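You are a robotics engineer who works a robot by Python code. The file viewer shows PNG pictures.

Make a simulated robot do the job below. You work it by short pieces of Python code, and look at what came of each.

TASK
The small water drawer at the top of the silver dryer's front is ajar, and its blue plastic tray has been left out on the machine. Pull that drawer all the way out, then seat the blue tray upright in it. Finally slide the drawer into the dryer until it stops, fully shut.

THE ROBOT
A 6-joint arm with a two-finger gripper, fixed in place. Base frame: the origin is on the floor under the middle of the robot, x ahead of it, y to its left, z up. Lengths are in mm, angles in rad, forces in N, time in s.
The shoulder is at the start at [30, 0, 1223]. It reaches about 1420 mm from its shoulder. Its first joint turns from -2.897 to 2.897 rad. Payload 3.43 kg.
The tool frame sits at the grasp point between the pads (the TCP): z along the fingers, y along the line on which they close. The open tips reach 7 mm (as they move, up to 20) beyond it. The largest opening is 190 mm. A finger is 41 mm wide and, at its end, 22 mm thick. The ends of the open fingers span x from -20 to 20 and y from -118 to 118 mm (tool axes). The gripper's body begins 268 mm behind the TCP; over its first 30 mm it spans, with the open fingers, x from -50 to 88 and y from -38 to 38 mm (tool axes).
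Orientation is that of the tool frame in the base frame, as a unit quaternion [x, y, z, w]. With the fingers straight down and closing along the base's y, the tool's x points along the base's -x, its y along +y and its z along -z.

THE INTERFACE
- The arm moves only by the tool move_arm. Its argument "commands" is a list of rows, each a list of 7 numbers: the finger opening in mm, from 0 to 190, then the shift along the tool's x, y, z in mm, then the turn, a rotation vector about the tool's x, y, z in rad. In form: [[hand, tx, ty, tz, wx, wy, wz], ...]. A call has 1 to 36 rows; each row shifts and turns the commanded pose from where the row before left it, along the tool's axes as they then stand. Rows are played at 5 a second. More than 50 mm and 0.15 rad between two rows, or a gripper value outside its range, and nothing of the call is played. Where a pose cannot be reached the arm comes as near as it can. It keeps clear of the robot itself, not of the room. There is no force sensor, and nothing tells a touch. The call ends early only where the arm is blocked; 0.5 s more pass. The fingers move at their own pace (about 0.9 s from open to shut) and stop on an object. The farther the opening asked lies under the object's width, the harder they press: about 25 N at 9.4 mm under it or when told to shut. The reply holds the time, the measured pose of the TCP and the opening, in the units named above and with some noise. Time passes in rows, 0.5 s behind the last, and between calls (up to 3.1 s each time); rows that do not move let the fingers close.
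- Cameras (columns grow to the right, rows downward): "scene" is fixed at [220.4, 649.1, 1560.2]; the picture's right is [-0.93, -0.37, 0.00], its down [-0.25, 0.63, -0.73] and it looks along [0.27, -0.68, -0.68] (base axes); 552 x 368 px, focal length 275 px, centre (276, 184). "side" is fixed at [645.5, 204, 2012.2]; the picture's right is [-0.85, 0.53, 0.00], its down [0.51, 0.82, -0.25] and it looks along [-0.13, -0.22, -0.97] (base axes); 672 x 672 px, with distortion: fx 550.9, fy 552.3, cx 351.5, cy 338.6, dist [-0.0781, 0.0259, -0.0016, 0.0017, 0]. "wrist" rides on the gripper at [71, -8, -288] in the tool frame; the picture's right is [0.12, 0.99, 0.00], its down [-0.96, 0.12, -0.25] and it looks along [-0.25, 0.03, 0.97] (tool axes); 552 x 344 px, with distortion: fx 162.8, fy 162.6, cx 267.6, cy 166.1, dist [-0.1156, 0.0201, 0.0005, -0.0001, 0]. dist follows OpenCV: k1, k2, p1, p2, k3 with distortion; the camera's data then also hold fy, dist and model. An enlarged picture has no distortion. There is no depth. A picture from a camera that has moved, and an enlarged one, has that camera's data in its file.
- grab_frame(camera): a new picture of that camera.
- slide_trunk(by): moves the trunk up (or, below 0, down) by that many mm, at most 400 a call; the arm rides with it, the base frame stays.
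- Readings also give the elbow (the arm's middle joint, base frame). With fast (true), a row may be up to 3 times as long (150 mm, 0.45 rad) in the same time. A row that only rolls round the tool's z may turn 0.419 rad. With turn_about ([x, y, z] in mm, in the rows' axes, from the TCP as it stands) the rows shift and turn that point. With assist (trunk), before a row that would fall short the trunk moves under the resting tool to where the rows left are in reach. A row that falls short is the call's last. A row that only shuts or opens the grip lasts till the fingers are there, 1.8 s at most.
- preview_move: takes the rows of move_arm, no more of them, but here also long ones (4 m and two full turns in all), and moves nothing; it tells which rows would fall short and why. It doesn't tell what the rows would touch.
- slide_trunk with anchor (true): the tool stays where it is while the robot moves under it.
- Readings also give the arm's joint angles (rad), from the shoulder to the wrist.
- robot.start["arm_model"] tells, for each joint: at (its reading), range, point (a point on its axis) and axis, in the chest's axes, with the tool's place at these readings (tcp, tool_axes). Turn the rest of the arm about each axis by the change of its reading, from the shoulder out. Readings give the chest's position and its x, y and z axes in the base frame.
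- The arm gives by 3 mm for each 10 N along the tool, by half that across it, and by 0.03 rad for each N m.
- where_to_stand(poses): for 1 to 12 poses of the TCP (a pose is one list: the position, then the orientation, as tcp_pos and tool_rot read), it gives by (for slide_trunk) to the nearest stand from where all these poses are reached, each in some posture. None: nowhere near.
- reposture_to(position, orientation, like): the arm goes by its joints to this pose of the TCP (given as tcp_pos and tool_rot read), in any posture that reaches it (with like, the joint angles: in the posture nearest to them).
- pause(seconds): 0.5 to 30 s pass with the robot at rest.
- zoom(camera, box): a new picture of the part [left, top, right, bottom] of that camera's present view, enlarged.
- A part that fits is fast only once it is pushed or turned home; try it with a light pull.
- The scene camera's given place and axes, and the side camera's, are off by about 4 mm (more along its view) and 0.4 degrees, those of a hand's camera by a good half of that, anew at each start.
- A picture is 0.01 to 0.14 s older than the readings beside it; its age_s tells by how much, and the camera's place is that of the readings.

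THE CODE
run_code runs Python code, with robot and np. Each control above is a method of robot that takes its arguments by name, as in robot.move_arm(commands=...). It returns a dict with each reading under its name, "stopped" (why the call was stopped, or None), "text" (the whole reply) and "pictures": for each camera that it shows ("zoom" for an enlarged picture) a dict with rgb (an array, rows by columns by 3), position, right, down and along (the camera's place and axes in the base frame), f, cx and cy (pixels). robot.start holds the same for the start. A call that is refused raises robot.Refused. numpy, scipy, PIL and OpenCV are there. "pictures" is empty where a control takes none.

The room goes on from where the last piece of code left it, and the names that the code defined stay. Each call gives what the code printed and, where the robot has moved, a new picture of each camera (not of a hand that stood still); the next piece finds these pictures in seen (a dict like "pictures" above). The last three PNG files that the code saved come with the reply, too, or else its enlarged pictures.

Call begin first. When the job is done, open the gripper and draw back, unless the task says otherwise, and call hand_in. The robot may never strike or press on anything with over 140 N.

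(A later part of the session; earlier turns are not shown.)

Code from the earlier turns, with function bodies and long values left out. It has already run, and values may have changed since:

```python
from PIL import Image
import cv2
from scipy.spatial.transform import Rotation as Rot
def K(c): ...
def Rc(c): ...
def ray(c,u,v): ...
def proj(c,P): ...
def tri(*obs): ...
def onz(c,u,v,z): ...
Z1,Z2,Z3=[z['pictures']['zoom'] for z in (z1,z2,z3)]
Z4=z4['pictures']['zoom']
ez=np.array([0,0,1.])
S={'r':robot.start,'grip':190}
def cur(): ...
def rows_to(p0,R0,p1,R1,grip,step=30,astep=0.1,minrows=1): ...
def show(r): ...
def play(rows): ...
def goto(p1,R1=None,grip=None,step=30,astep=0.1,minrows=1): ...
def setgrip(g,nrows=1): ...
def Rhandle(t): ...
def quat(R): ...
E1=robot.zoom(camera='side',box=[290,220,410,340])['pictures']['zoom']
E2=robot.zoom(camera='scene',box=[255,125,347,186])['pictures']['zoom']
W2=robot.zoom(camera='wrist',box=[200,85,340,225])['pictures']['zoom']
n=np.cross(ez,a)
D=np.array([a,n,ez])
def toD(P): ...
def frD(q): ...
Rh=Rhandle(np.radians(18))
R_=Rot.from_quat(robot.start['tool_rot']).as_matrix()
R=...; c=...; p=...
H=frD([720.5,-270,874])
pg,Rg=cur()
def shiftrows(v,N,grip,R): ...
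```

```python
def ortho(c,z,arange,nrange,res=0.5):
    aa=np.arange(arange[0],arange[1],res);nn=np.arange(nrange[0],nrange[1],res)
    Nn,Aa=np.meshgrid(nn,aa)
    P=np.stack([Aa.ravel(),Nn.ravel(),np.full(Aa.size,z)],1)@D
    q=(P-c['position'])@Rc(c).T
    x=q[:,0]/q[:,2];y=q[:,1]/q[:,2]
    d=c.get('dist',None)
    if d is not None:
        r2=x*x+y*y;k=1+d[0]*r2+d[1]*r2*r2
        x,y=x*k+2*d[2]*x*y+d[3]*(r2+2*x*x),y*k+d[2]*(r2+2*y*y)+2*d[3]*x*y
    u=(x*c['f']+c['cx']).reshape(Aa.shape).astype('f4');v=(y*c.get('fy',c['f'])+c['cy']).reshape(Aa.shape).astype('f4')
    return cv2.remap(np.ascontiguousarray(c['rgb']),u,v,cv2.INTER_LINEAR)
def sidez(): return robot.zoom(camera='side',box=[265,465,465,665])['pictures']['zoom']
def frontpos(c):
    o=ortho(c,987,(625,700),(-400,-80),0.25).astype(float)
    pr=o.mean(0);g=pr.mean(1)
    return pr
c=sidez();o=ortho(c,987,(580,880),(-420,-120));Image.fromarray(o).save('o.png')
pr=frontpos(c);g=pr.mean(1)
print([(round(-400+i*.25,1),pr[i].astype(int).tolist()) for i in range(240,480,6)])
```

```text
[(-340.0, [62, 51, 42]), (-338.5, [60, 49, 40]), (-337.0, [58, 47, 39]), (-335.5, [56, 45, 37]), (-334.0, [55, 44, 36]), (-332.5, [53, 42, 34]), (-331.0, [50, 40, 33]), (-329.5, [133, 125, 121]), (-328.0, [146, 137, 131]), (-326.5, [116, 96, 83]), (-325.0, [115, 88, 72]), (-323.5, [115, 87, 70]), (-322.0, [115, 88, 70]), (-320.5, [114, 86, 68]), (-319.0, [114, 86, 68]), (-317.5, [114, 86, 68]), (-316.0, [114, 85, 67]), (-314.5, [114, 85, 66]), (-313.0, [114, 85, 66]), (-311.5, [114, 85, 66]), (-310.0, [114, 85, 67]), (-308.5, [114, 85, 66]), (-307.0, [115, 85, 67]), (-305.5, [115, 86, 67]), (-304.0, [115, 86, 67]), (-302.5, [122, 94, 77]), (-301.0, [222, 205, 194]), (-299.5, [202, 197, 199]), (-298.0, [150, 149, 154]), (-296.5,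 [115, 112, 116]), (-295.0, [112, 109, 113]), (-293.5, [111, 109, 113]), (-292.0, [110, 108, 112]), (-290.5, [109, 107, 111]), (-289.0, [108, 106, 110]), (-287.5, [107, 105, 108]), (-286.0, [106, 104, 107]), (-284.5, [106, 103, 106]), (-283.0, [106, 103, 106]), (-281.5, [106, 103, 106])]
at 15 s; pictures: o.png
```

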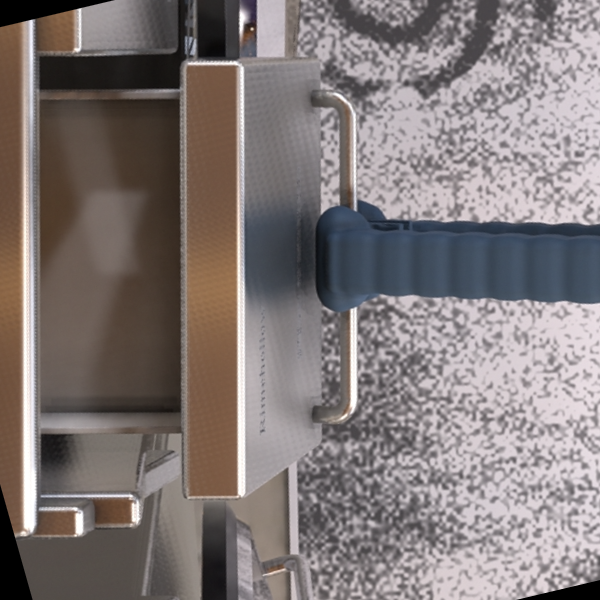

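```python
def edge(c,guess):
    pr=frontpos(c).mean(1);nn=-400+np.arange(len(pr))*.25
    g=np.gradient(cv2.GaussianBlur(pr.reshape(-1,1),(1,5),1).ravel())
    m=(nn>guess-16)&(nn<guess+8)
    return nn[m][np.argmax(g[m])]
e0=edge(c,-301);print(e0)
tn=-233.0;e=e0
def pullstep(dn):
    global tn,e
    tn+=dn
    p0,R0=cur()
    rows=rows_to(p0,R0,frD([721,tn,877.5]),Rh,0,4)
    r=robot.move_arm(commands=rows);S['r']=r
    c=sidez();e1=edge(c,e+dn);print('cmd',tn,'tcp',toD(r['tcp_pos']),'edge',e1,'step',e1-e,'off',toD(r['tcp_pos'])[1]-e1,r['grip_width'],r['stopped'])
    lag=dn-(e1-e);e=e1
    return lag>3 or r['stopped']
for i in range(10):
    if pullstep(8):break
c=sidez();o=ortho(c,987,(580,880),(-420,-100));Image.fromarray(o).save('o.png')
```

```text
-301.75
cmd -225.0 tcp [ 721.32  -224.506  876.9  ] edge -293.75 step 8.0 off 69.24359697327122 10.1 None
cmd -217.0 tcp [ 721.037 -218.567  877.7  ] edge -287.0 step 6.75 off 68.4332939352382 10.1 None
cmd -209.0 tcp [ 721.885 -208.809  878.7  ] edge -277.5 step 9.5 off 68.69136751561254 10.1 None
cmd -201.0 tcp [ 720.613 -199.899  878.2  ] edge -269.0 step 8.5 off 69.10091295856304 10.1 None
cmd -193.0 tcp [ 721.249 -193.464  877.5  ] edge -261.75 step 7.25 off 68.28558466736061 10.1 None
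cmd -185.0 tcp [ 721.037 -184.767  877.7  ] edge -253.0 step 8.75 off 68.23299807595515 10.1 None
cmd -177.0 tcp [ 721.037 -176.423  878.2  ] edge -245.25 step 7.75 off 68.82685809395639 10.1 None
cmd -169.0 tcp [ 721.815 -169.564  878.8  ] edge -237.5 step 7.75 off 67.93579387146593 10.1 None
cmd -161.0 tcp [ 721.39  -159.948  877.2  ] edge -228.75 step 8.75 off 68.80244609560296 10.1 None
cmd -153.0 tcp [ 720.895 -152.24   878.2  ] edge -221.75 step 7.0 off 69.50991001053637 10.1 None
at 23 s; pictures: scene, wrist, side, o.png
```

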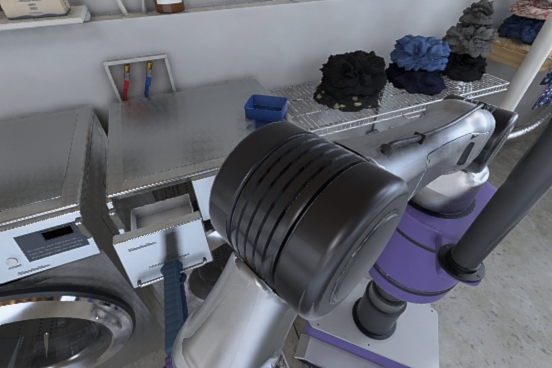

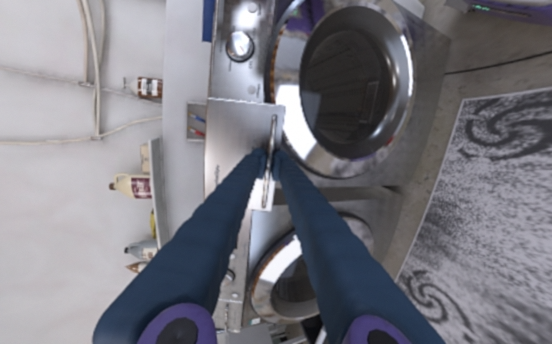

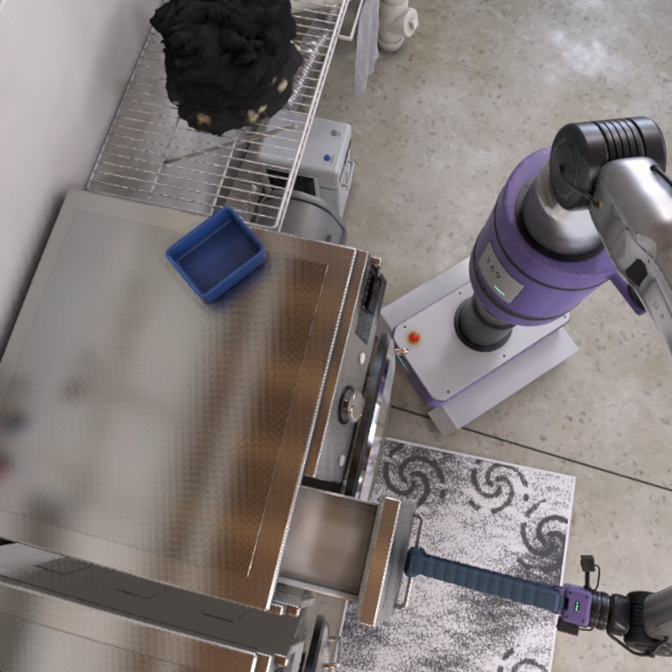

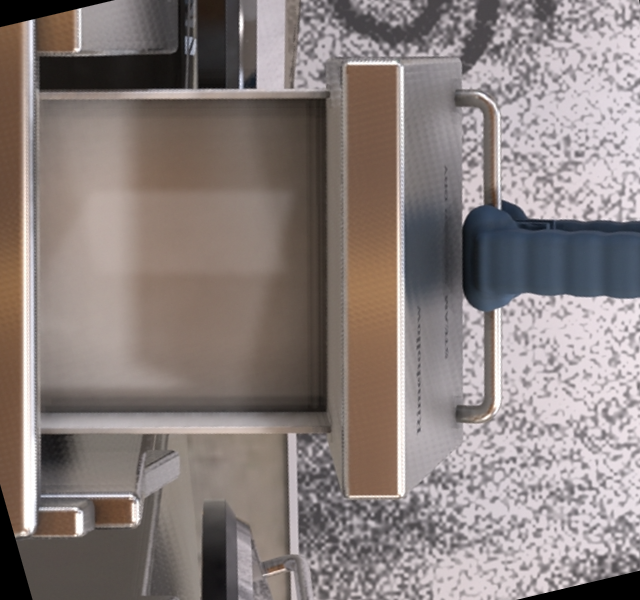

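```python
for i in range(8):
    if pullstep(6):break
c=sidez();o=ortho(c,987,(580,880),(-420,-80));Image.fromarray(o).save('o.png')
cz=robot.zoom(camera='scene',box=[95,175,245,295])['pictures']['zoom'];Image.fromarray(cz['rgb']).save('c.png')
```

```text
cmd -147.0 tcp [ 721.178 -148.987  876.3  ] edge -216.75 step 5.0 off 67.76260120399448 10.1 None
cmd -141.0 tcp [ 721.249 -140.431  878.4  ] edge -209.5 step 7.25 off 69.06859325635173 10.1 None
cmd -135.0 tcp [ 721.178 -133.855  877.6  ] edge -203.25 step 6.25 off 69.39468632138659 10.1 None
cmd -129.0 tcp [ 721.107 -129.542  877.6  ] edge -198.0 step 5.25 off 68.4580376866245 10.1 None
cmd -123.0 tcp [ 721.885 -124.097  877.2  ] edge -191.5 step 6.5 off 67.40275990176086 10.1 None
cmd -117.0 tcp [ 721.461 -115.895  878.4  ] edge -184.75 step 6.75 off 68.85519856352487 10.1 None
cmd -111.0 tcp [ 721.037 -112.501  878.5  ] edge -179.75 step 5.0 off 67.24931111322032 10.1 None
cmd -105.0 tcp [ 720.895 -104.581  878.8  ] edge -171.75 step 8.0 off 67.16890706250958 10.1 None
at 29 s; pictures: scene, wrist, side, o.png, c.png
```

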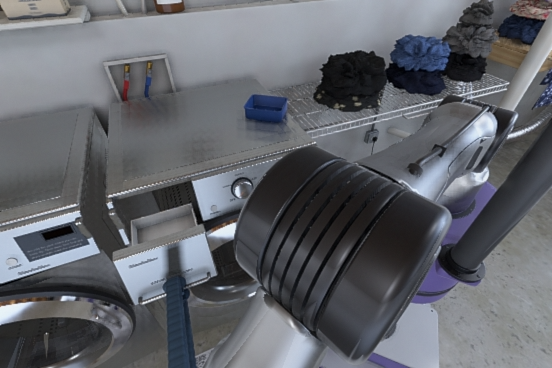

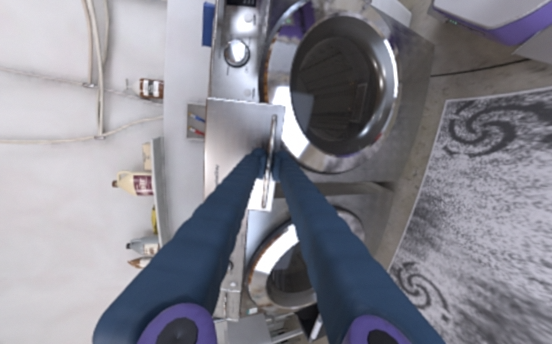

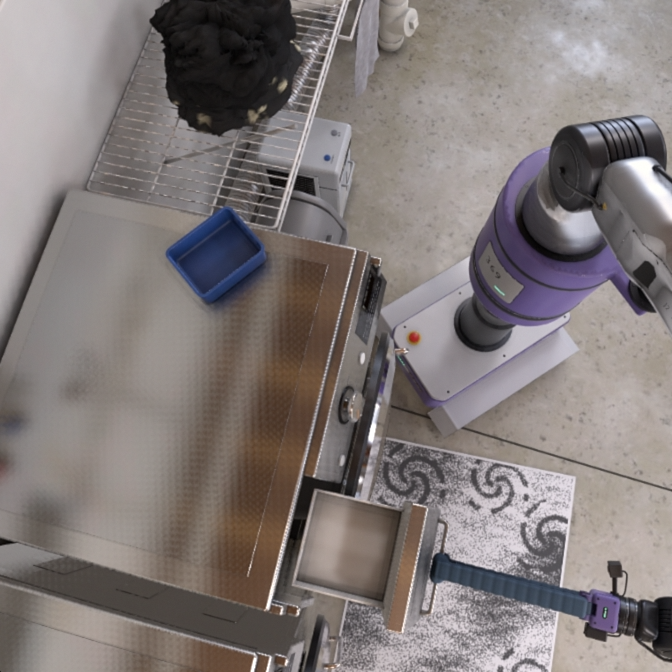

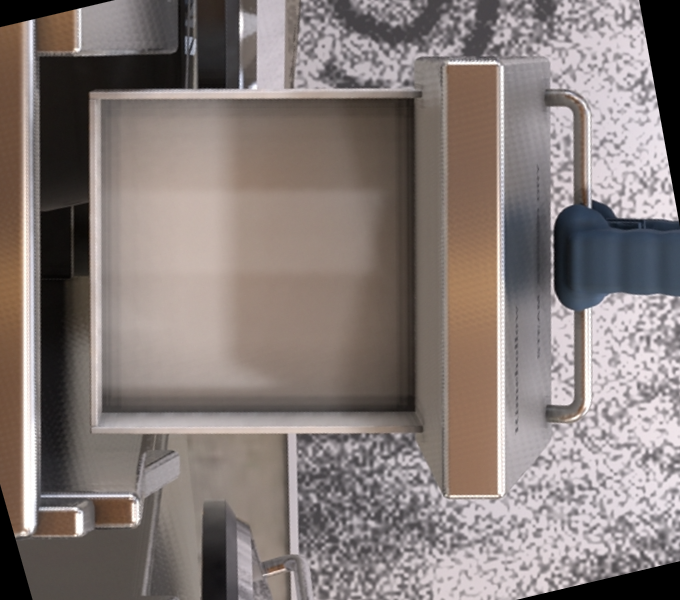

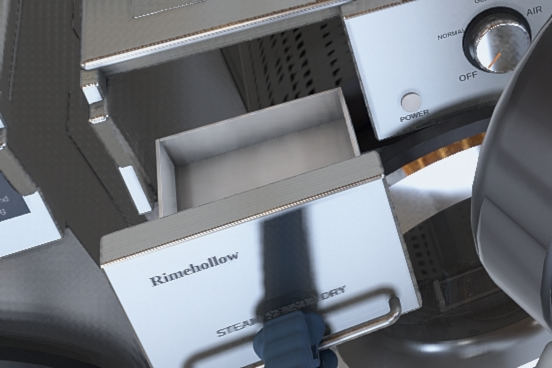

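```python
def od(c,z,i,j,a0=580,n0=-420,res=0.5):
    u,v=proj(c,frD([a0+j*res,n0+i*res,z]))[0];return (c,u,v)
for nm,o1,o2 in [('back R',(90,90),(340,88)),('back L',(91,432),(156,140)),('front top R',(503,62),(384,174)),('front top L',(503,496),(103,266)),('floor back R',(103,100),(340,120))]:
    P,e_=tri(od(c,987,*o1),(cz,*o2));print(nm,toD(P),e_)
for i in range(4):
    if pullstep(4):break
c=sidez();o=ortho(c,987,(580,880),(-420,-80));Image.fromarray(o).save('o.png')
cz=robot.zoom(camera='scene',box=[95,185,245,305])['pictures']['zoom'];Image.fromarray(cz['rgb']).save('c.png')
```

```text
back R [ 626.616 -380.719  894.01 ] [0.6, 0.6]
back L [ 812.006 -380.179  896.047] [1.3, 1.3]
front top R [ 610.049 -168.819  989.422] [0.9, 0.9]
front top L [ 826.879 -168.793  987.951] [0.9, 0.9]
floor back R [ 634.876 -375.993  851.079] [1.0, 1.0]
cmd -101.0 tcp [ 720.825 -104.51   878.8  ] edge -171.5 step 0.25 off 66.98961774062825 10.1 None
at 30 s; pictures: scene, wrist, side, o.png, c.png
```

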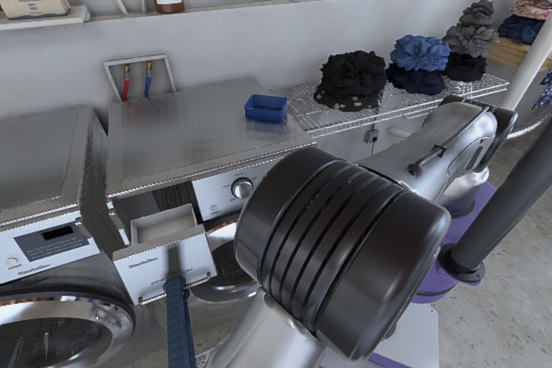

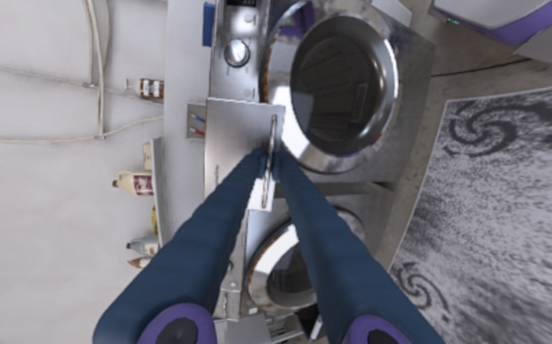

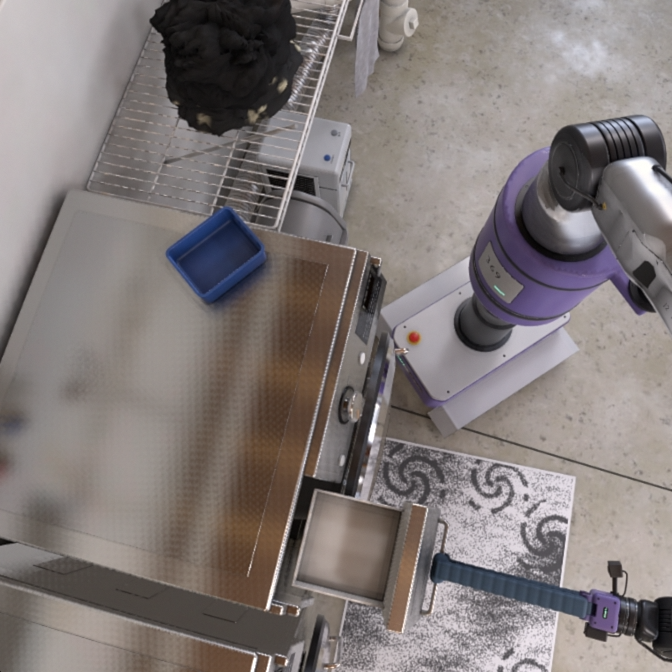

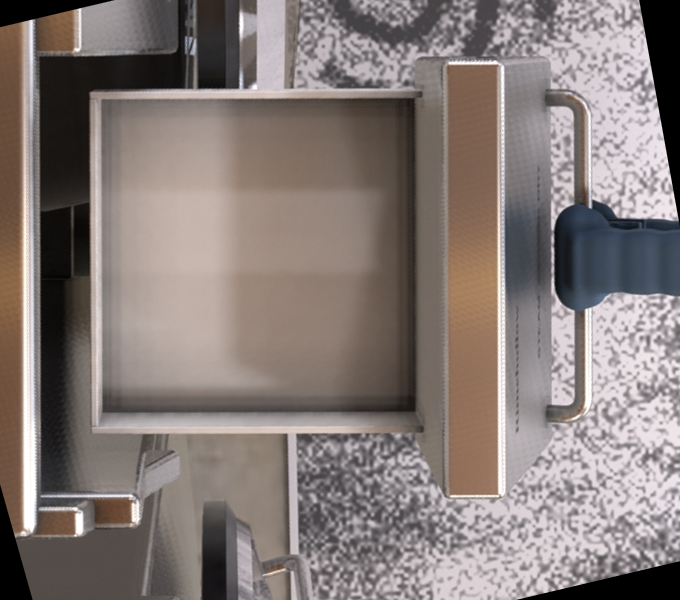

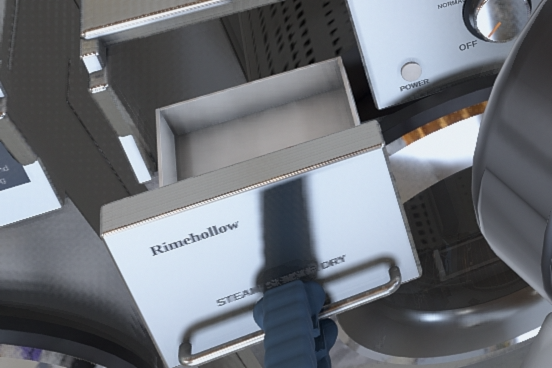

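```python
pullstep(3);show(S['r'])
```

```text
cmd -98.0 tcp [ 720.825 -104.51   878.7  ] edge -171.5 step 0.0 off 66.98961774062825 10.1 None
t 30.1 tcp [583.6, 435.8, 878.7] rot [-0.309, 0.747, -0.545, 0.225] grip 10.1 q [-1.208, 1.213, 0.0, 1.506, -1.065, 1.452, 1.185] elb [226.2, 516.1, 1381.2] stopped None
at 30 s; pictures: scene, wrist, side, 095_zoom.png
```

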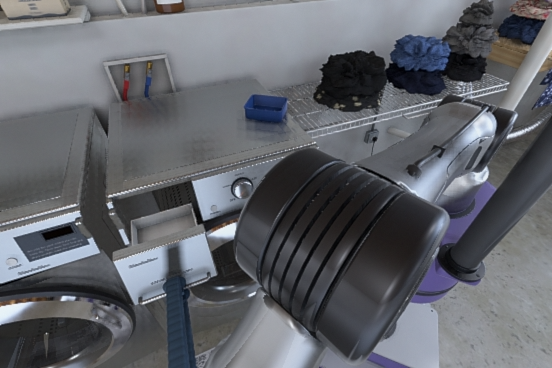

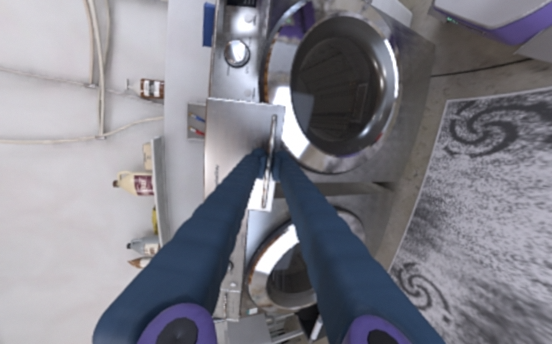

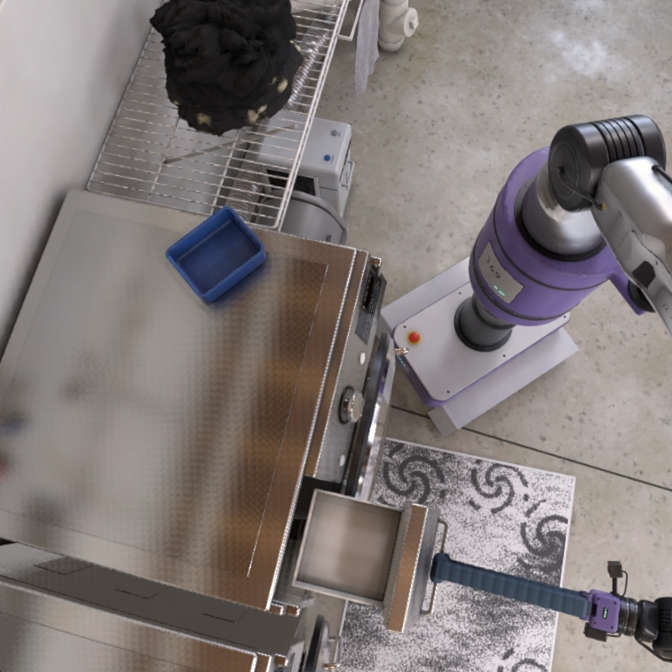

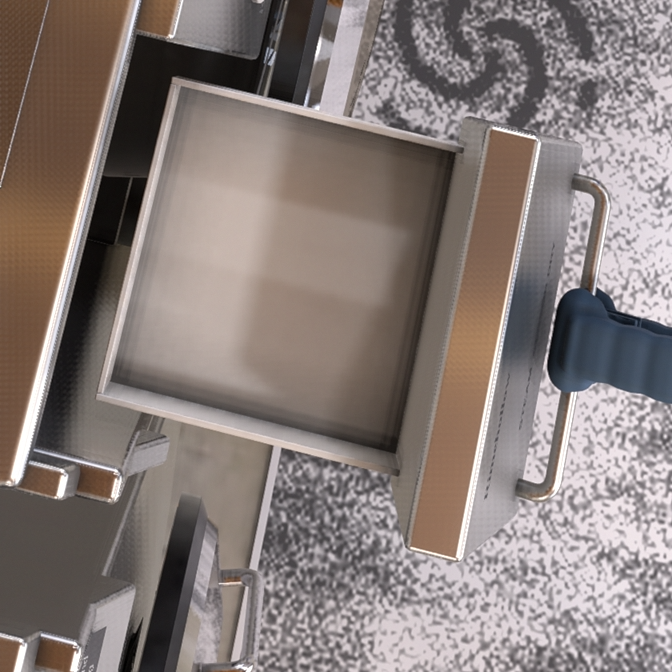

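```python
setgrip(36);print(toD(cur()[0]))
p,R=cur()
goto(p-Rh[:,2]*70,Rh,36,15)
c=sidez();print(edge(c,-171.5))
goto(frD([720,-20,1150]),Rhandle(np.radians(60)),36,30)
goto(frD([720,-230,1150]),Rhandle(np.radians(90)),100,30)
WD=robot.zoom(camera='wrist',box=[190,110,350,230])['pictures']['zoom']
cz=robot.zoom(camera='scene',box=[95,185,245,305])['pictures']['zoom']
```

```text
t 31.0 tcp [571.8, 440.1, 868.2] rot [-0.307, 0.751, -0.541, 0.222] grip 36.4 q [-1.218, 1.223, 0.0, 1.496, -1.045, 1.45, 1.19] elb [222.3, 515.2, 1373.9] stopped None
[715.521 -93.126 868.2  ]
t 32.5 tcp [526.4, 488.7, 890.7] rot [-0.31, 0.747, -0.544, 0.225] grip 36.4 q [-1.297, 1.22, 0.0, 1.421, -0.981, 1.524, 1.138] elb [179.1, 529.3, 1375.3] stopped None
 err [1.675 1.525 0.869] [ 0.002 -0.    -0.001]
-171.5
t 34.9 tcp [523.3, 493.0, 1150.2] rot [-0.37, 0.893, -0.236, 0.099] grip 36.4 q [-1.072, 0.539, 0.0, 1.553, -0.524, 1.251, 0.506] elb [191.6, 291.5, 1689.7] stopped None
 err [ 0.041 -1.975  0.2  ] [-0.006 -0.002  0.   ]
t 36.7 tcp [670.8, 346.0, 1151.4] rot [-0.384, 0.923, -0.001, -0.001] grip 100.0 q [-0.496, 0.506, 0.0, 1.475, 0.0, 1.161, -0.291] elb [310.2, 153.3, 1698.2] stopped None
 err [-0.951 -0.482  1.4  ] [ 0.001  0.003 -0.003]
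at 37 s; pictures: scene, wrist, side, 099_zoom.png, 102_zoom.png, 103_zoom.png
```

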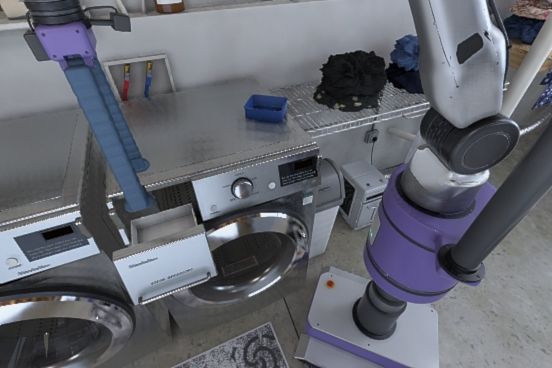

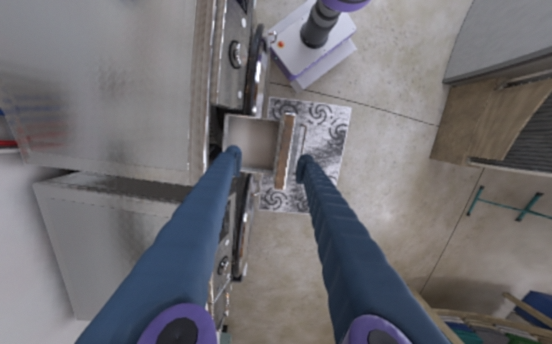

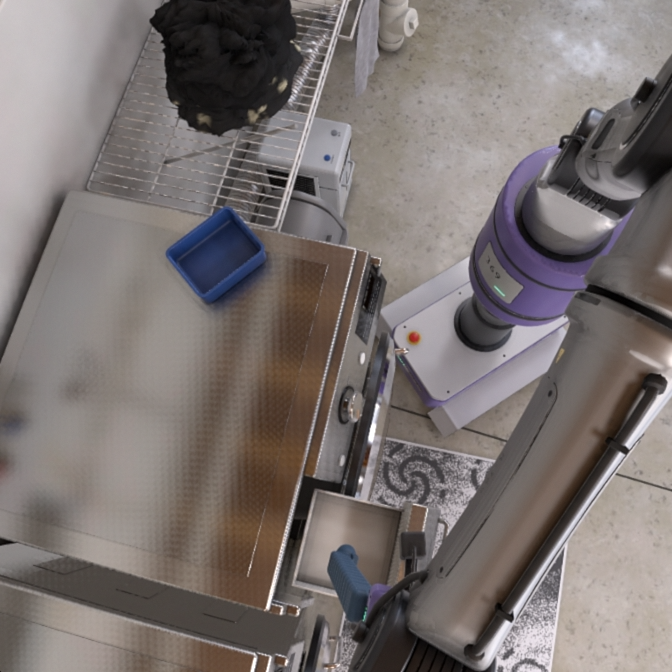

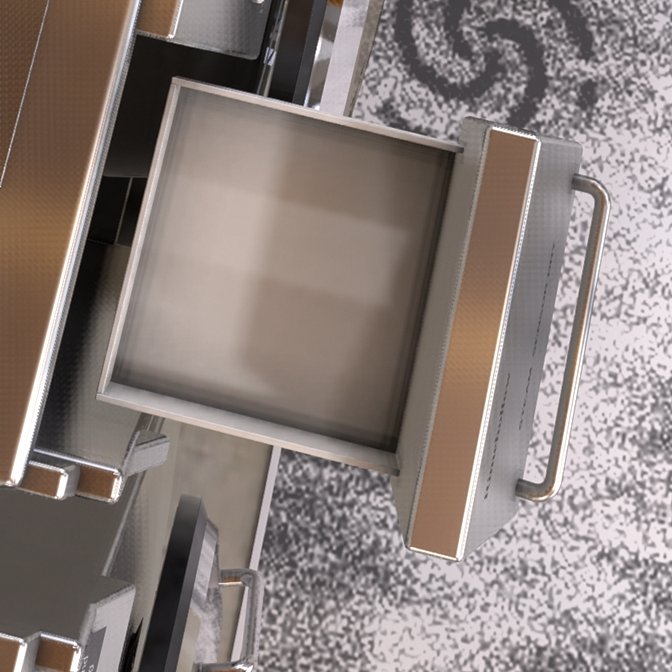

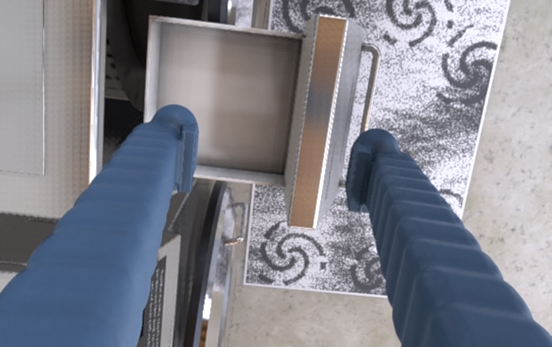

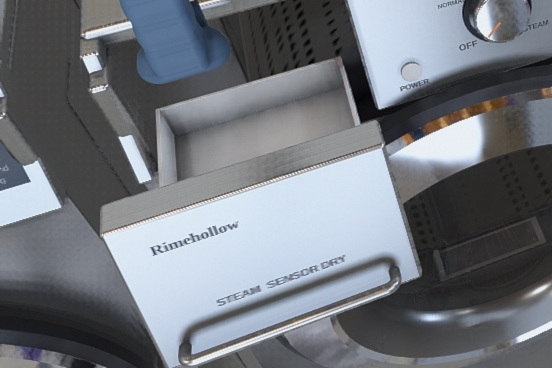

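```python
Rd=Rhandle(np.radians(90))
Sopen=c
goto(frD([720,-288,1060]),Rd,190,25)
S['r']=robot.pause(seconds=0.5)
WD2=robot.zoom(camera='wrist',box=[200,95,340,205])['pictures']['zoom'];pD2=cur()
Image.fromarray(WD2['rgb']).resize((1104,688),Image.BICUBIC).save('wd2.png')
goto(frD([720,-288,1170]),Rd,190,30)
th=np.radians(9.2);tx=np.array([np.cos(th),np.sin(th),0]);Rt=np.array([-tx,np.cross(ez,tx),-ez]).T
goto([640,-297.5,1130],Rt,190,40)
S['r']=robot.pause(seconds=0.5)
WT=robot.zoom(camera='wrist',box=[200,95,340,205])['pictures']['zoom'];pT=cur()
Image.fromarray(WT['rgb']).resize((1104,688),Image.BICUBIC).save('wt.png')
```

```text
t 38.2 tcp [714.6, 303.4, 1058.5] rot [-0.38, 0.925, 0.002, -0.001] grip 189.5 q [-0.417, 0.604, 0.0, 1.529, 0.002, 1.011, -0.361] elb [359.4, 148.5, 1664.9] stopped None
 err [ 1.836 -2.07  -1.5  ] [-0.004  0.     0.006]
t 39.9 tcp [711.2, 307.1, 1171.2] rot [-0.382, 0.924, 0.0, 0.0] grip 189.5 q [-0.426, 0.527, 0.0, 1.393, 0.0, 1.22, -0.361] elb [328.7, 132.7, 1694.0] stopped None
 err [-1.564  1.63   1.2  ] [-0.     0.     0.001]
t 43.8 tcp [642.0, -300.0, 1128.9] rot [-0.08, 0.997, 0.0, 0.001] grip 189.5 q [0.456, 0.442, 0.0, 1.649, 0.002, 1.049, -0.618] elb [285.8, -125.4, 1719.9] stopped None
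 err [ 2.  -2.5 -1.1] [ 0.    -0.002  0.   ]
at 44 s; pictures: scene, wrist, side, wd2.png, wt.png
```

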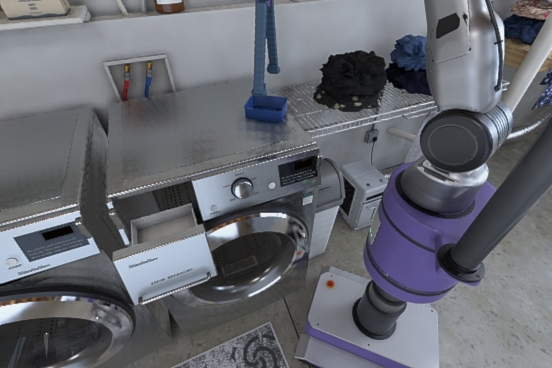

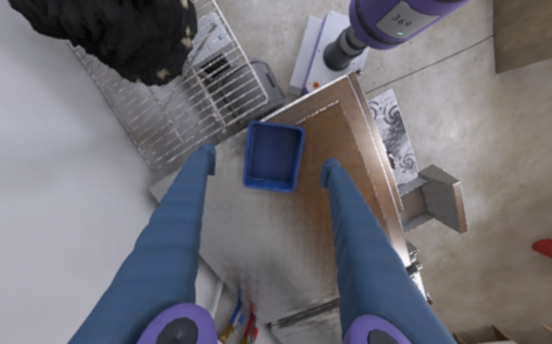

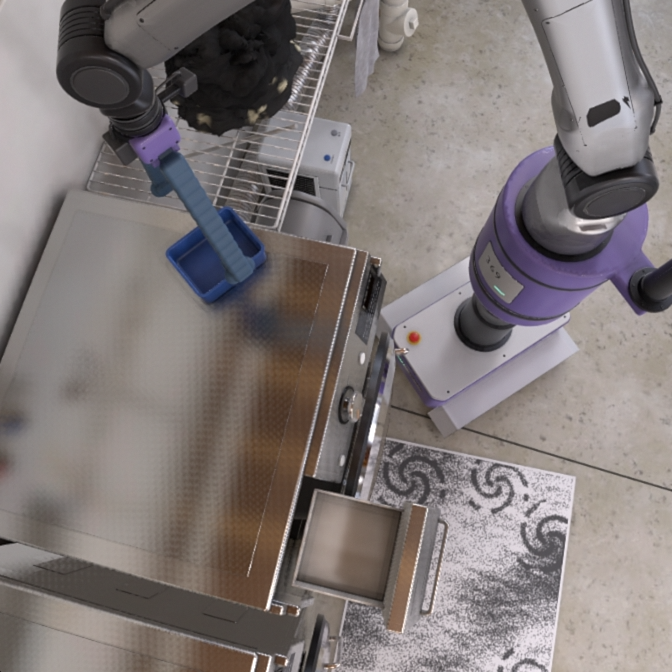

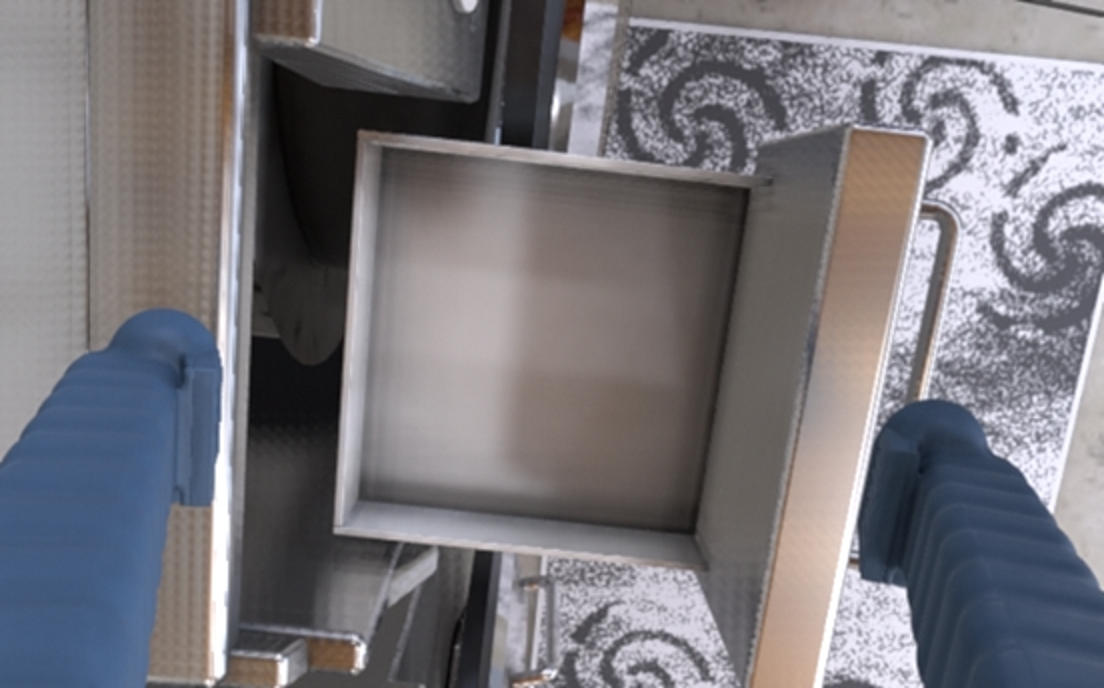

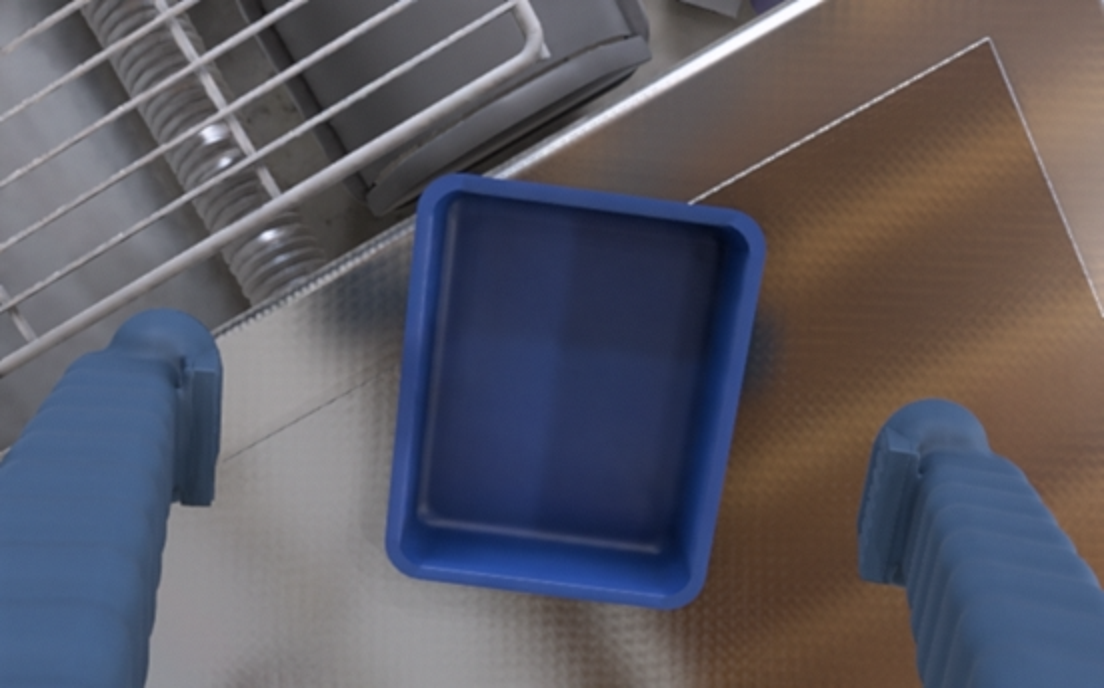

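```python
def h(u,v): return ((u+.5)/2-.5,(v+.5)/2-.5)
print('drawer')
for nm,w,s,sc in [('rim backR outer',(358,130),(173,77),(340,58)),('rim backL outer',(335,533),(97,399),(156,109)),('rim frontR',(771,180),(464,150),None),('rim frontL',(707,571),(399,473),None),('floor backL',(357,499),(111,382),(175,135)),('floor backR',(382,148),(182,86),(340,90)),('floor frontL',(694,535),(394,452),None),('floor frontR',(749,189),(455,153),None),('panel back top R',(850,126),(491,128),(378,121))]:
    obs=[(WD2,*h(*w)),(Sopen,*s)]
    if sc: obs.append((cz,*sc))
    P,e_=tri(*obs);print(nm,toD(P),e_, toD(onz(WD2,*h(*w),895 if 'rim' in nm else 850 if 'floor' in nm else 988)))
print('top mark',tri((WT,*h(989,39)),(E1,213,251),(E2,257,78)))
# tray rim edges
wl={'ym':[(416,220),(386,530)],'yp':[(765,255),(707,580)],'xm':[(470,174),(730,210)],'xp':[(420,579),(660,609)]}
sl={'ym':[(100,300),(350,117)],'yp':[(290,528),(535,338)],'xm':[(400,124),(545,290)],'xp':[(88,354),(230,522)]}
cl={'ym':[(215,100),(390,117)],'yp':[(160,183),(350,203)],'xm':[(405,135),(377,194)],'xp':[(193,106),(146,168)]}
for z in (1040,1045,1050):
    print(z)
    for k in wl:
        f=lambda P:(Rt.T@(P-np.array([640,-297.5,z])))[:2]*[-1,1]
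        print(k,[f(onz(WT,*h(*q),z)) for q in wl[k]],[f(onz(Z3,*q,z)) for q in sl[k]],[f(onz(Z4,*q,z)) for q in cl[k]])
```

```text
drawer
rim backR outer [ 627.425 -380.09   893.456] [0.6, 0.9, 1.2] [ 627.853 -379.291  895.   ]
rim backL outer [ 811.941 -378.134  898.654] [1.0, 1.2, 2.0] [ 814.192 -378.209  895.   ]
rim frontR [ 629.008 -200.726  911.181] [0.5, 0.5] [ 628.74  -196.815  895.   ]
rim frontL [ 808.977 -200.154  908.62 ] [0.4, 0.4] [ 813.737 -196.708  895.   ]
floor backL [ 807.755 -375.031  857.62 ] [0.6, 2.0, 2.4] [ 810.659 -375.759  850.   ]
floor backR [ 634.078 -375.747  850.297] [1.4, 0.9, 2.0] [ 632.803 -375.305  850.   ]
floor frontL [ 806.107 -200.738  866.506] [1.1, 1.1] [ 810.897 -196.479  850.   ]
floor frontR [ 632.727 -202.378  877.44 ] [0.4, 0.4] [ 632.156 -196.529  850.   ]
panel back top R [ 610.795 -195.293  988.657] [1.8, 1.7, 2.3] [ 611.963 -193.83   988.   ]
top mark (array([ 464.275, -170.225, 1003.57 ]), [4.2, 4.1, 5.0])
1040
ym [array([-56.306, -53.994]), array([ 66.155, -54.916])] [array([ 64.058, -65.94 ]), array([-62.914, -64.664])] [array([ 63.829, -80.248]), array([-63.601, -80.524])]
yp [array([-59.461,  76.919]), array([71.622, 76.755])] [array([64.856, 62.998]), array([-59.405,  63.024])] [array([66.043, 47.478]), array([-62.086,  47.057])]
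xm [array([-75.103, -35.803]), array([-74.02 ,  61.128])] [array([-76.641, -48.54 ]), array([-75.61 ,  49.188])] [array([-79.031, -55.522]), array([-76.788,  31.449])]
xp [array([ 85.471, -39.397]), array([86.55 , 59.692])] [array([ 81.688, -49.941]), array([81.367, 45.366])] [array([ 76.516, -67.548]), array([81.317, 29.321])]
1045
ym [array([-56.486, -53.406]), array([ 64.343, -54.316])] [array([ 64.168, -63.059]), array([-62.151, -61.79 ])] [array([ 60.689, -69.85 ]), array([-65.516, -70.124])]
yp [array([-59.599,  75.762]), array([69.737, 75.601])] [array([64.962, 65.215]), array([-58.66 ,  65.241])] [array([62.881, 56.648]), array([-64.015,  56.23 ])]
xm [array([-75.032, -35.457]), array([-73.964,  60.182])] [array([-75.807, -45.749]), array([-74.781,  51.476])] [array([-80.798, -45.363]), array([-78.577,  40.773])]
xp [array([ 83.401, -39.003]), array([84.466, 58.765])] [array([ 81.708, -47.143]), array([81.389, 47.674])] [array([ 73.254, -57.273]), array([78.009, 38.665])]
1050
ym [array([-56.665, -52.818]), array([ 62.531, -53.716])] [array([ 64.279, -60.179]), array([-61.387, -58.916])] [array([ 57.549, -59.453]), array([-67.431, -59.724])]
yp [array([-59.736,  74.605]), array([67.852, 74.446])] [array([65.069, 67.433]), array([-57.914,  67.459])] [array([59.72 , 65.818]), array([-65.945,  65.404])]
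xm [array([-74.961, -35.112]), array([-73.907,  59.236])] [array([-74.972, -42.957]), array([-73.952,  53.765])] [array([-82.565, -35.203]), array([-80.365,  50.097])]
xp [array([ 81.332, -38.61 ]), array([82.383, 57.838])] [array([ 81.728, -44.344]), array([81.41 , 49.982])] [array([ 69.992, -46.997]), array([74.701, 48.009])]
at 44 s; pictures: none, as the robot has not moved
```

```python
C={'p':cur()[0].copy(),'R':cur()[1].copy()}
def cplay(rows):
    for row in rows:
        C['p']=C['p']+C['R']@np.array(row[1:4]);C['R']=C['R']@Rot.from_rotvec(row[4:7]).as_matrix()
    r=play(rows)
    p,R=cur();print('  meas-cmd',p-C['p'],Rot.from_matrix(C['R'].T@R).as_rotvec(),'D',toD(p))
    return r
def cgo(p1,R1=None,grip=None,step=30,astep=0.1,minrows=1):
    if R1 is None:R1=C['R']
    if grip is None:grip=S['grip']
    return cplay(rows_to(C['p'],C['R'],np.array(p1,float),R1,grip,step,astep,minrows))
th=np.radians(8.9);tx=np.array([np.cos(th),np.sin(th),0]);ty=np.cross(ez,tx);Rt=np.array([-tx,ty,-ez]).T
G=np.array([640,-297.5,0])+tx*3.5+ty*(-55)
cgo(G+ez*1080,Rt,50,20)
S['r']=robot.pause(seconds=0.5)
WT2=robot.zoom(camera='wrist',box=[230,115,370,205])['pictures']['zoom']
Image.fromarray(WT2['rgb']).resize((1104,688),Image.BICUBIC).save('wt.png')
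CT2=robot.zoom(camera='scene',box=[220,70,312,131])['pictures']['zoom'];Image.fromarray(CT2['rgb']).save('c.png')
ST2=robot.zoom(camera='side',box=[150,190,290,320])['pictures']['zoom'];Image.fromarray(ST2['rgb']).save('s.png')
```

```text
t 45.5 tcp [653.5, -349.4, 1079.5] rot [-0.077, 0.997, 0.001, 0.001] grip 50.2 q [0.515, 0.531, 0.0, 1.613, 0.005, 0.997, -0.67] elb [311.0, -161.0, 1692.9] stopped None
  meas-cmd [ 1.533  1.896 -0.5  ] [-0.002 -0.002  0.001] D [ 215.031 -709.157 1079.5  ]
at 46 s; pictures: scene, wrist, side, wt.png, c.png, s.png
```

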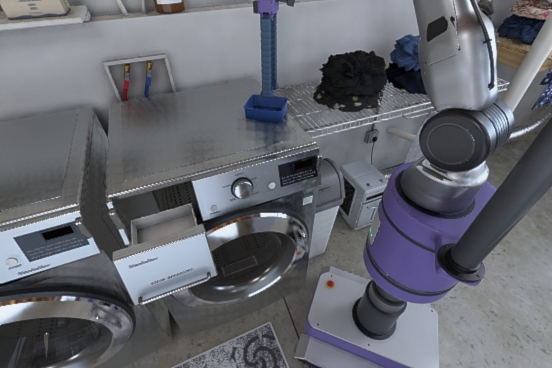

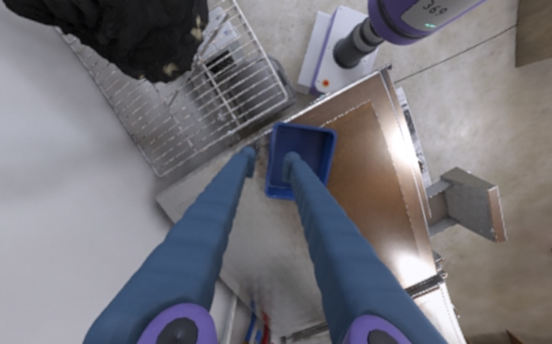

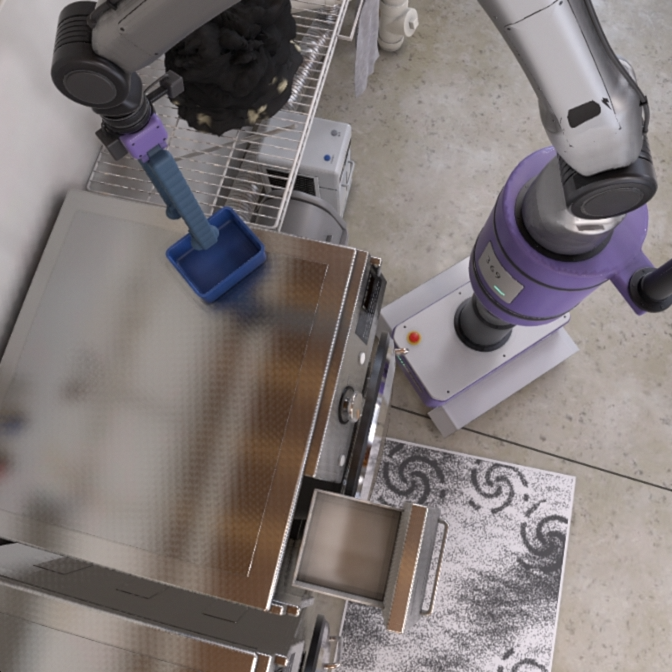

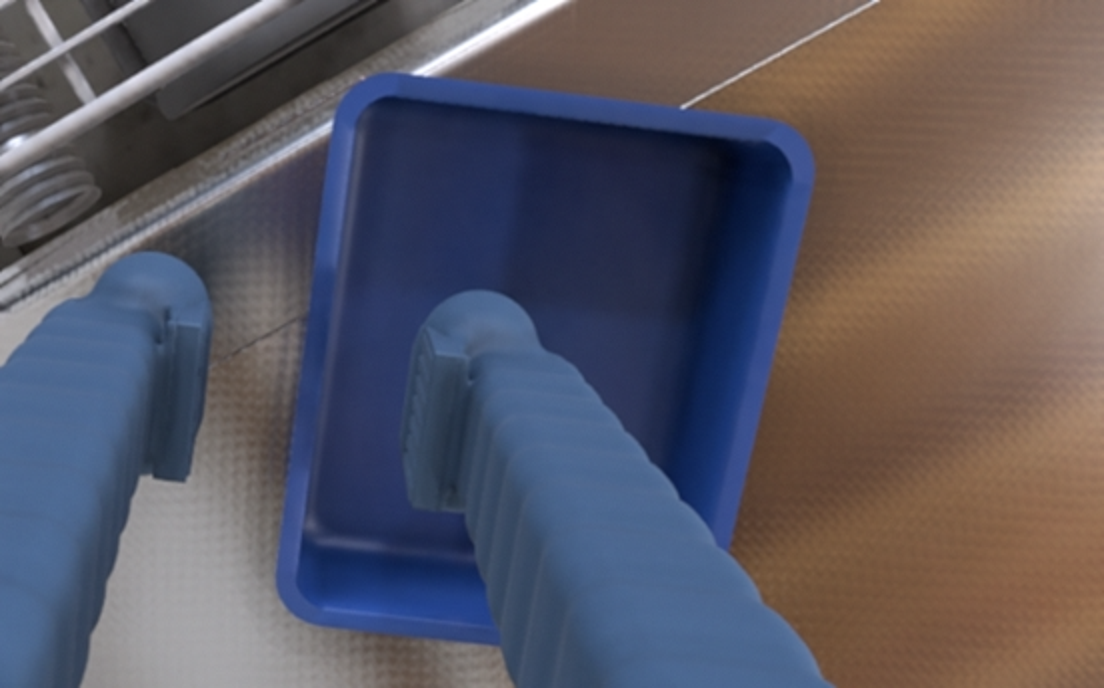

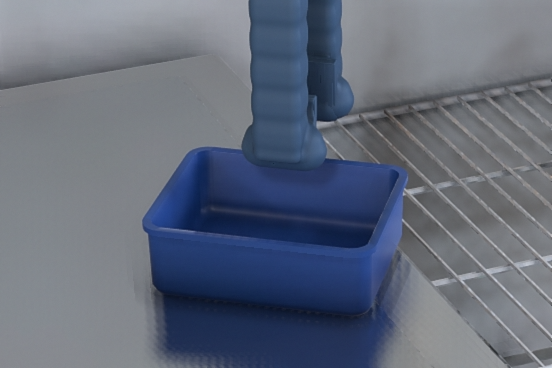

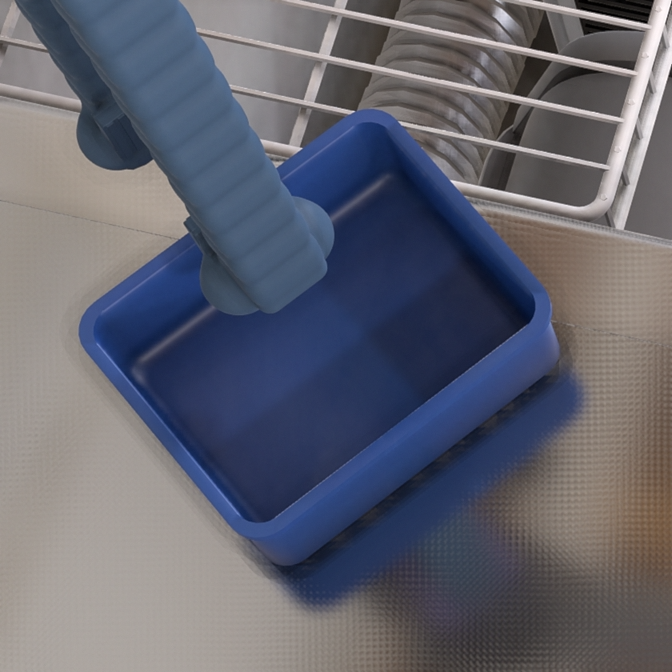

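```python
cgo(G+ez*1058,Rt,32,10)
cgo(G+ez*1041,Rt,32,6)
WT3=robot.zoom(camera='wrist',box=[230,115,370,205])['pictures']['zoom']
CT3=robot.zoom(camera='scene',box=[220,70,312,131])['pictures']['zoom']
```

```text
t 47.0 tcp [652.0, -350.5, 1058.2] rot [-0.077, 0.997, -0.001, 0.003] grip 32.0 q [0.513, 0.545, 0.0, 1.641, 0.002, 0.953, -0.668] elb [323.7, -160.2, 1685.2] stopped None
  meas-cmd [0.033 0.796 0.2  ] [ 0.002 -0.006  0.001] D [ 213.193 -708.875 1058.2  ]
t 48.0 tcp [651.2, -350.7, 1041.9] rot [-0.077, 0.997, -0.001, 0.003] grip 32.0 q [0.515, 0.56, 0.0, 1.656, 0.002, 0.922, -0.67] elb [328.5, -164.1, 1684.1] stopped None
  meas-cmd [-0.767  0.596  0.9  ] [ 0.002 -0.006  0.001] D [ 212.486 -708.45  1041.9  ]
at 48 s; pictures: scene, wrist, side, 121_zoom.png, 122_zoom.png
```

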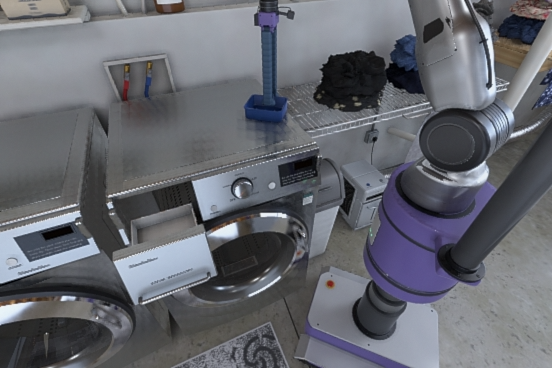

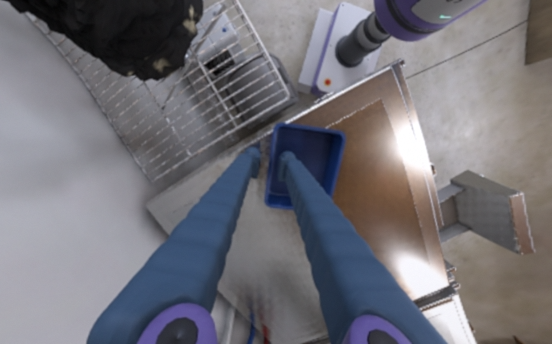

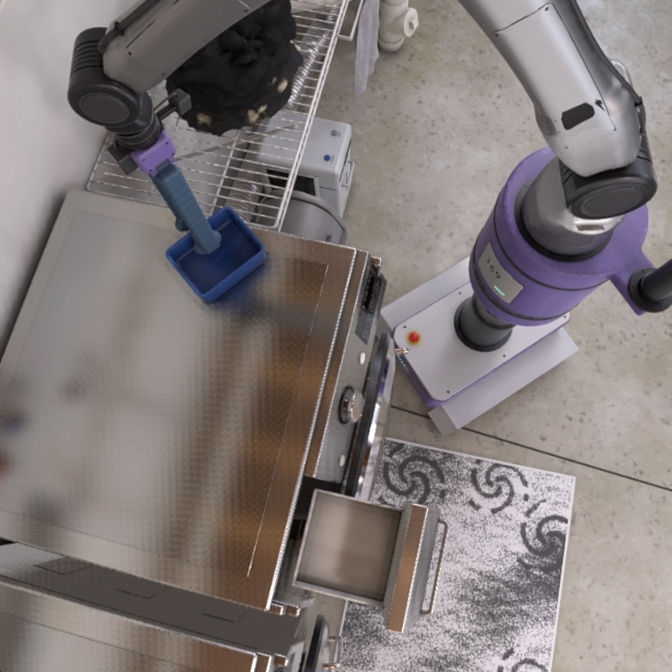

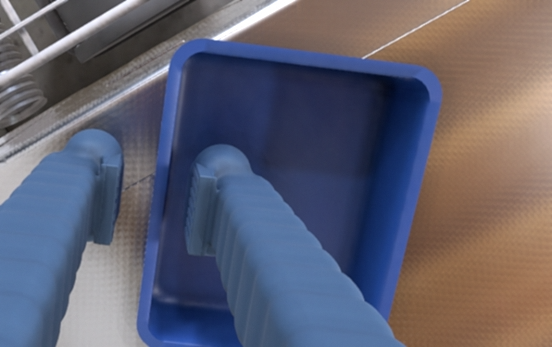

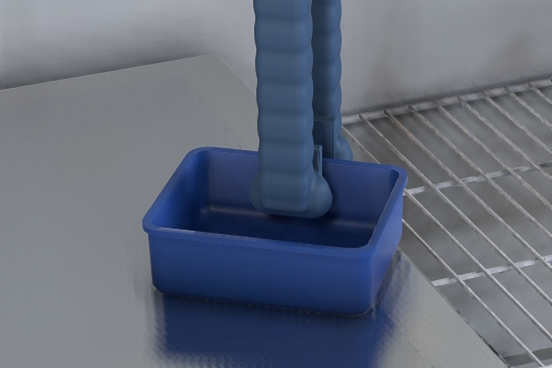

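```python
G=G+ty*1.5+tx*1.0
cgo(G+ez*1040,Rt,32,6)
cplay([[14,0,0,0,0,0,0]])
cplay([[0,0,0,0,0,0,0]]*2)
WT4=robot.zoom(camera='wrist',box=[230,115,370,205])['pictures']['zoom'];pT4=cur()
cgo(G+ez*1066,Rt,0,6)
S['r']=robot.pause(seconds=0.5)
WT5=robot.zoom(camera='wrist',box=[230,115,370,205])['pictures']['zoom'];pT5=cur()
CT5=robot.zoom(camera='scene',box=[220,70,312,131])['pictures']['zoom']
```

```text
t 48.5 tcp [652.3, -349.0, 1040.3] rot [-0.077, 0.997, -0.001, 0.003] grip 32.0 q [0.511, 0.56, 0.0, 1.658, 0.002, 0.918, -0.665] elb [326.6, -166.1, 1681.0] stopped None
  meas-cmd [-0.423  0.66   0.3  ] [ 0.002 -0.006  0.001] D [ 214.465 -708.026 1040.3  ]
t 49.1 tcp [652.0, -349.5, 1040.3] rot [-0.077, 0.997, -0.001, 0.002] grip 14.1 q [0.511, 0.562, 0.0, 1.658, 0.0, 0.92, -0.665] elb [327.8, -165.3, 1681.6] stopped None
  meas-cmd [-0.723  0.16   0.3  ] [ 0.002 -0.004  0.001] D [ 213.9   -708.167 1040.3  ]
t 49.9 tcp [652.1, -349.3, 1041.1] rot [-0.076, 0.997, 0.0, 0.001] grip 2.7 q [0.511, 0.56, 0.0, 1.658, 0.0, 0.92, -0.663] elb [327.8, -165.3, 1681.6] stopped None
  meas-cmd [-0.623  0.36   1.1  ] [ 0.    -0.002  0.003] D [ 214.112 -708.097 1041.1  ]
t 51.4 tcp [652.4, -350.2, 1066.9] rot [-0.077, 0.997, -0.002, 0.001] grip 2.7 q [0.511, 0.539, 0.0, 1.632, -0.002, 0.967, -0.665] elb [317.7, -161.5, 1688.8] stopped None
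  meas-cmd [-0.323 -0.54   0.9  ] [ 0.004 -0.002  0.001] D [ 213.688 -708.945 1066.9  ]
at 52 s; pictures: scene, wrist, side, 127_zoom.png, 130_zoom.png, 131_zoom.png
```

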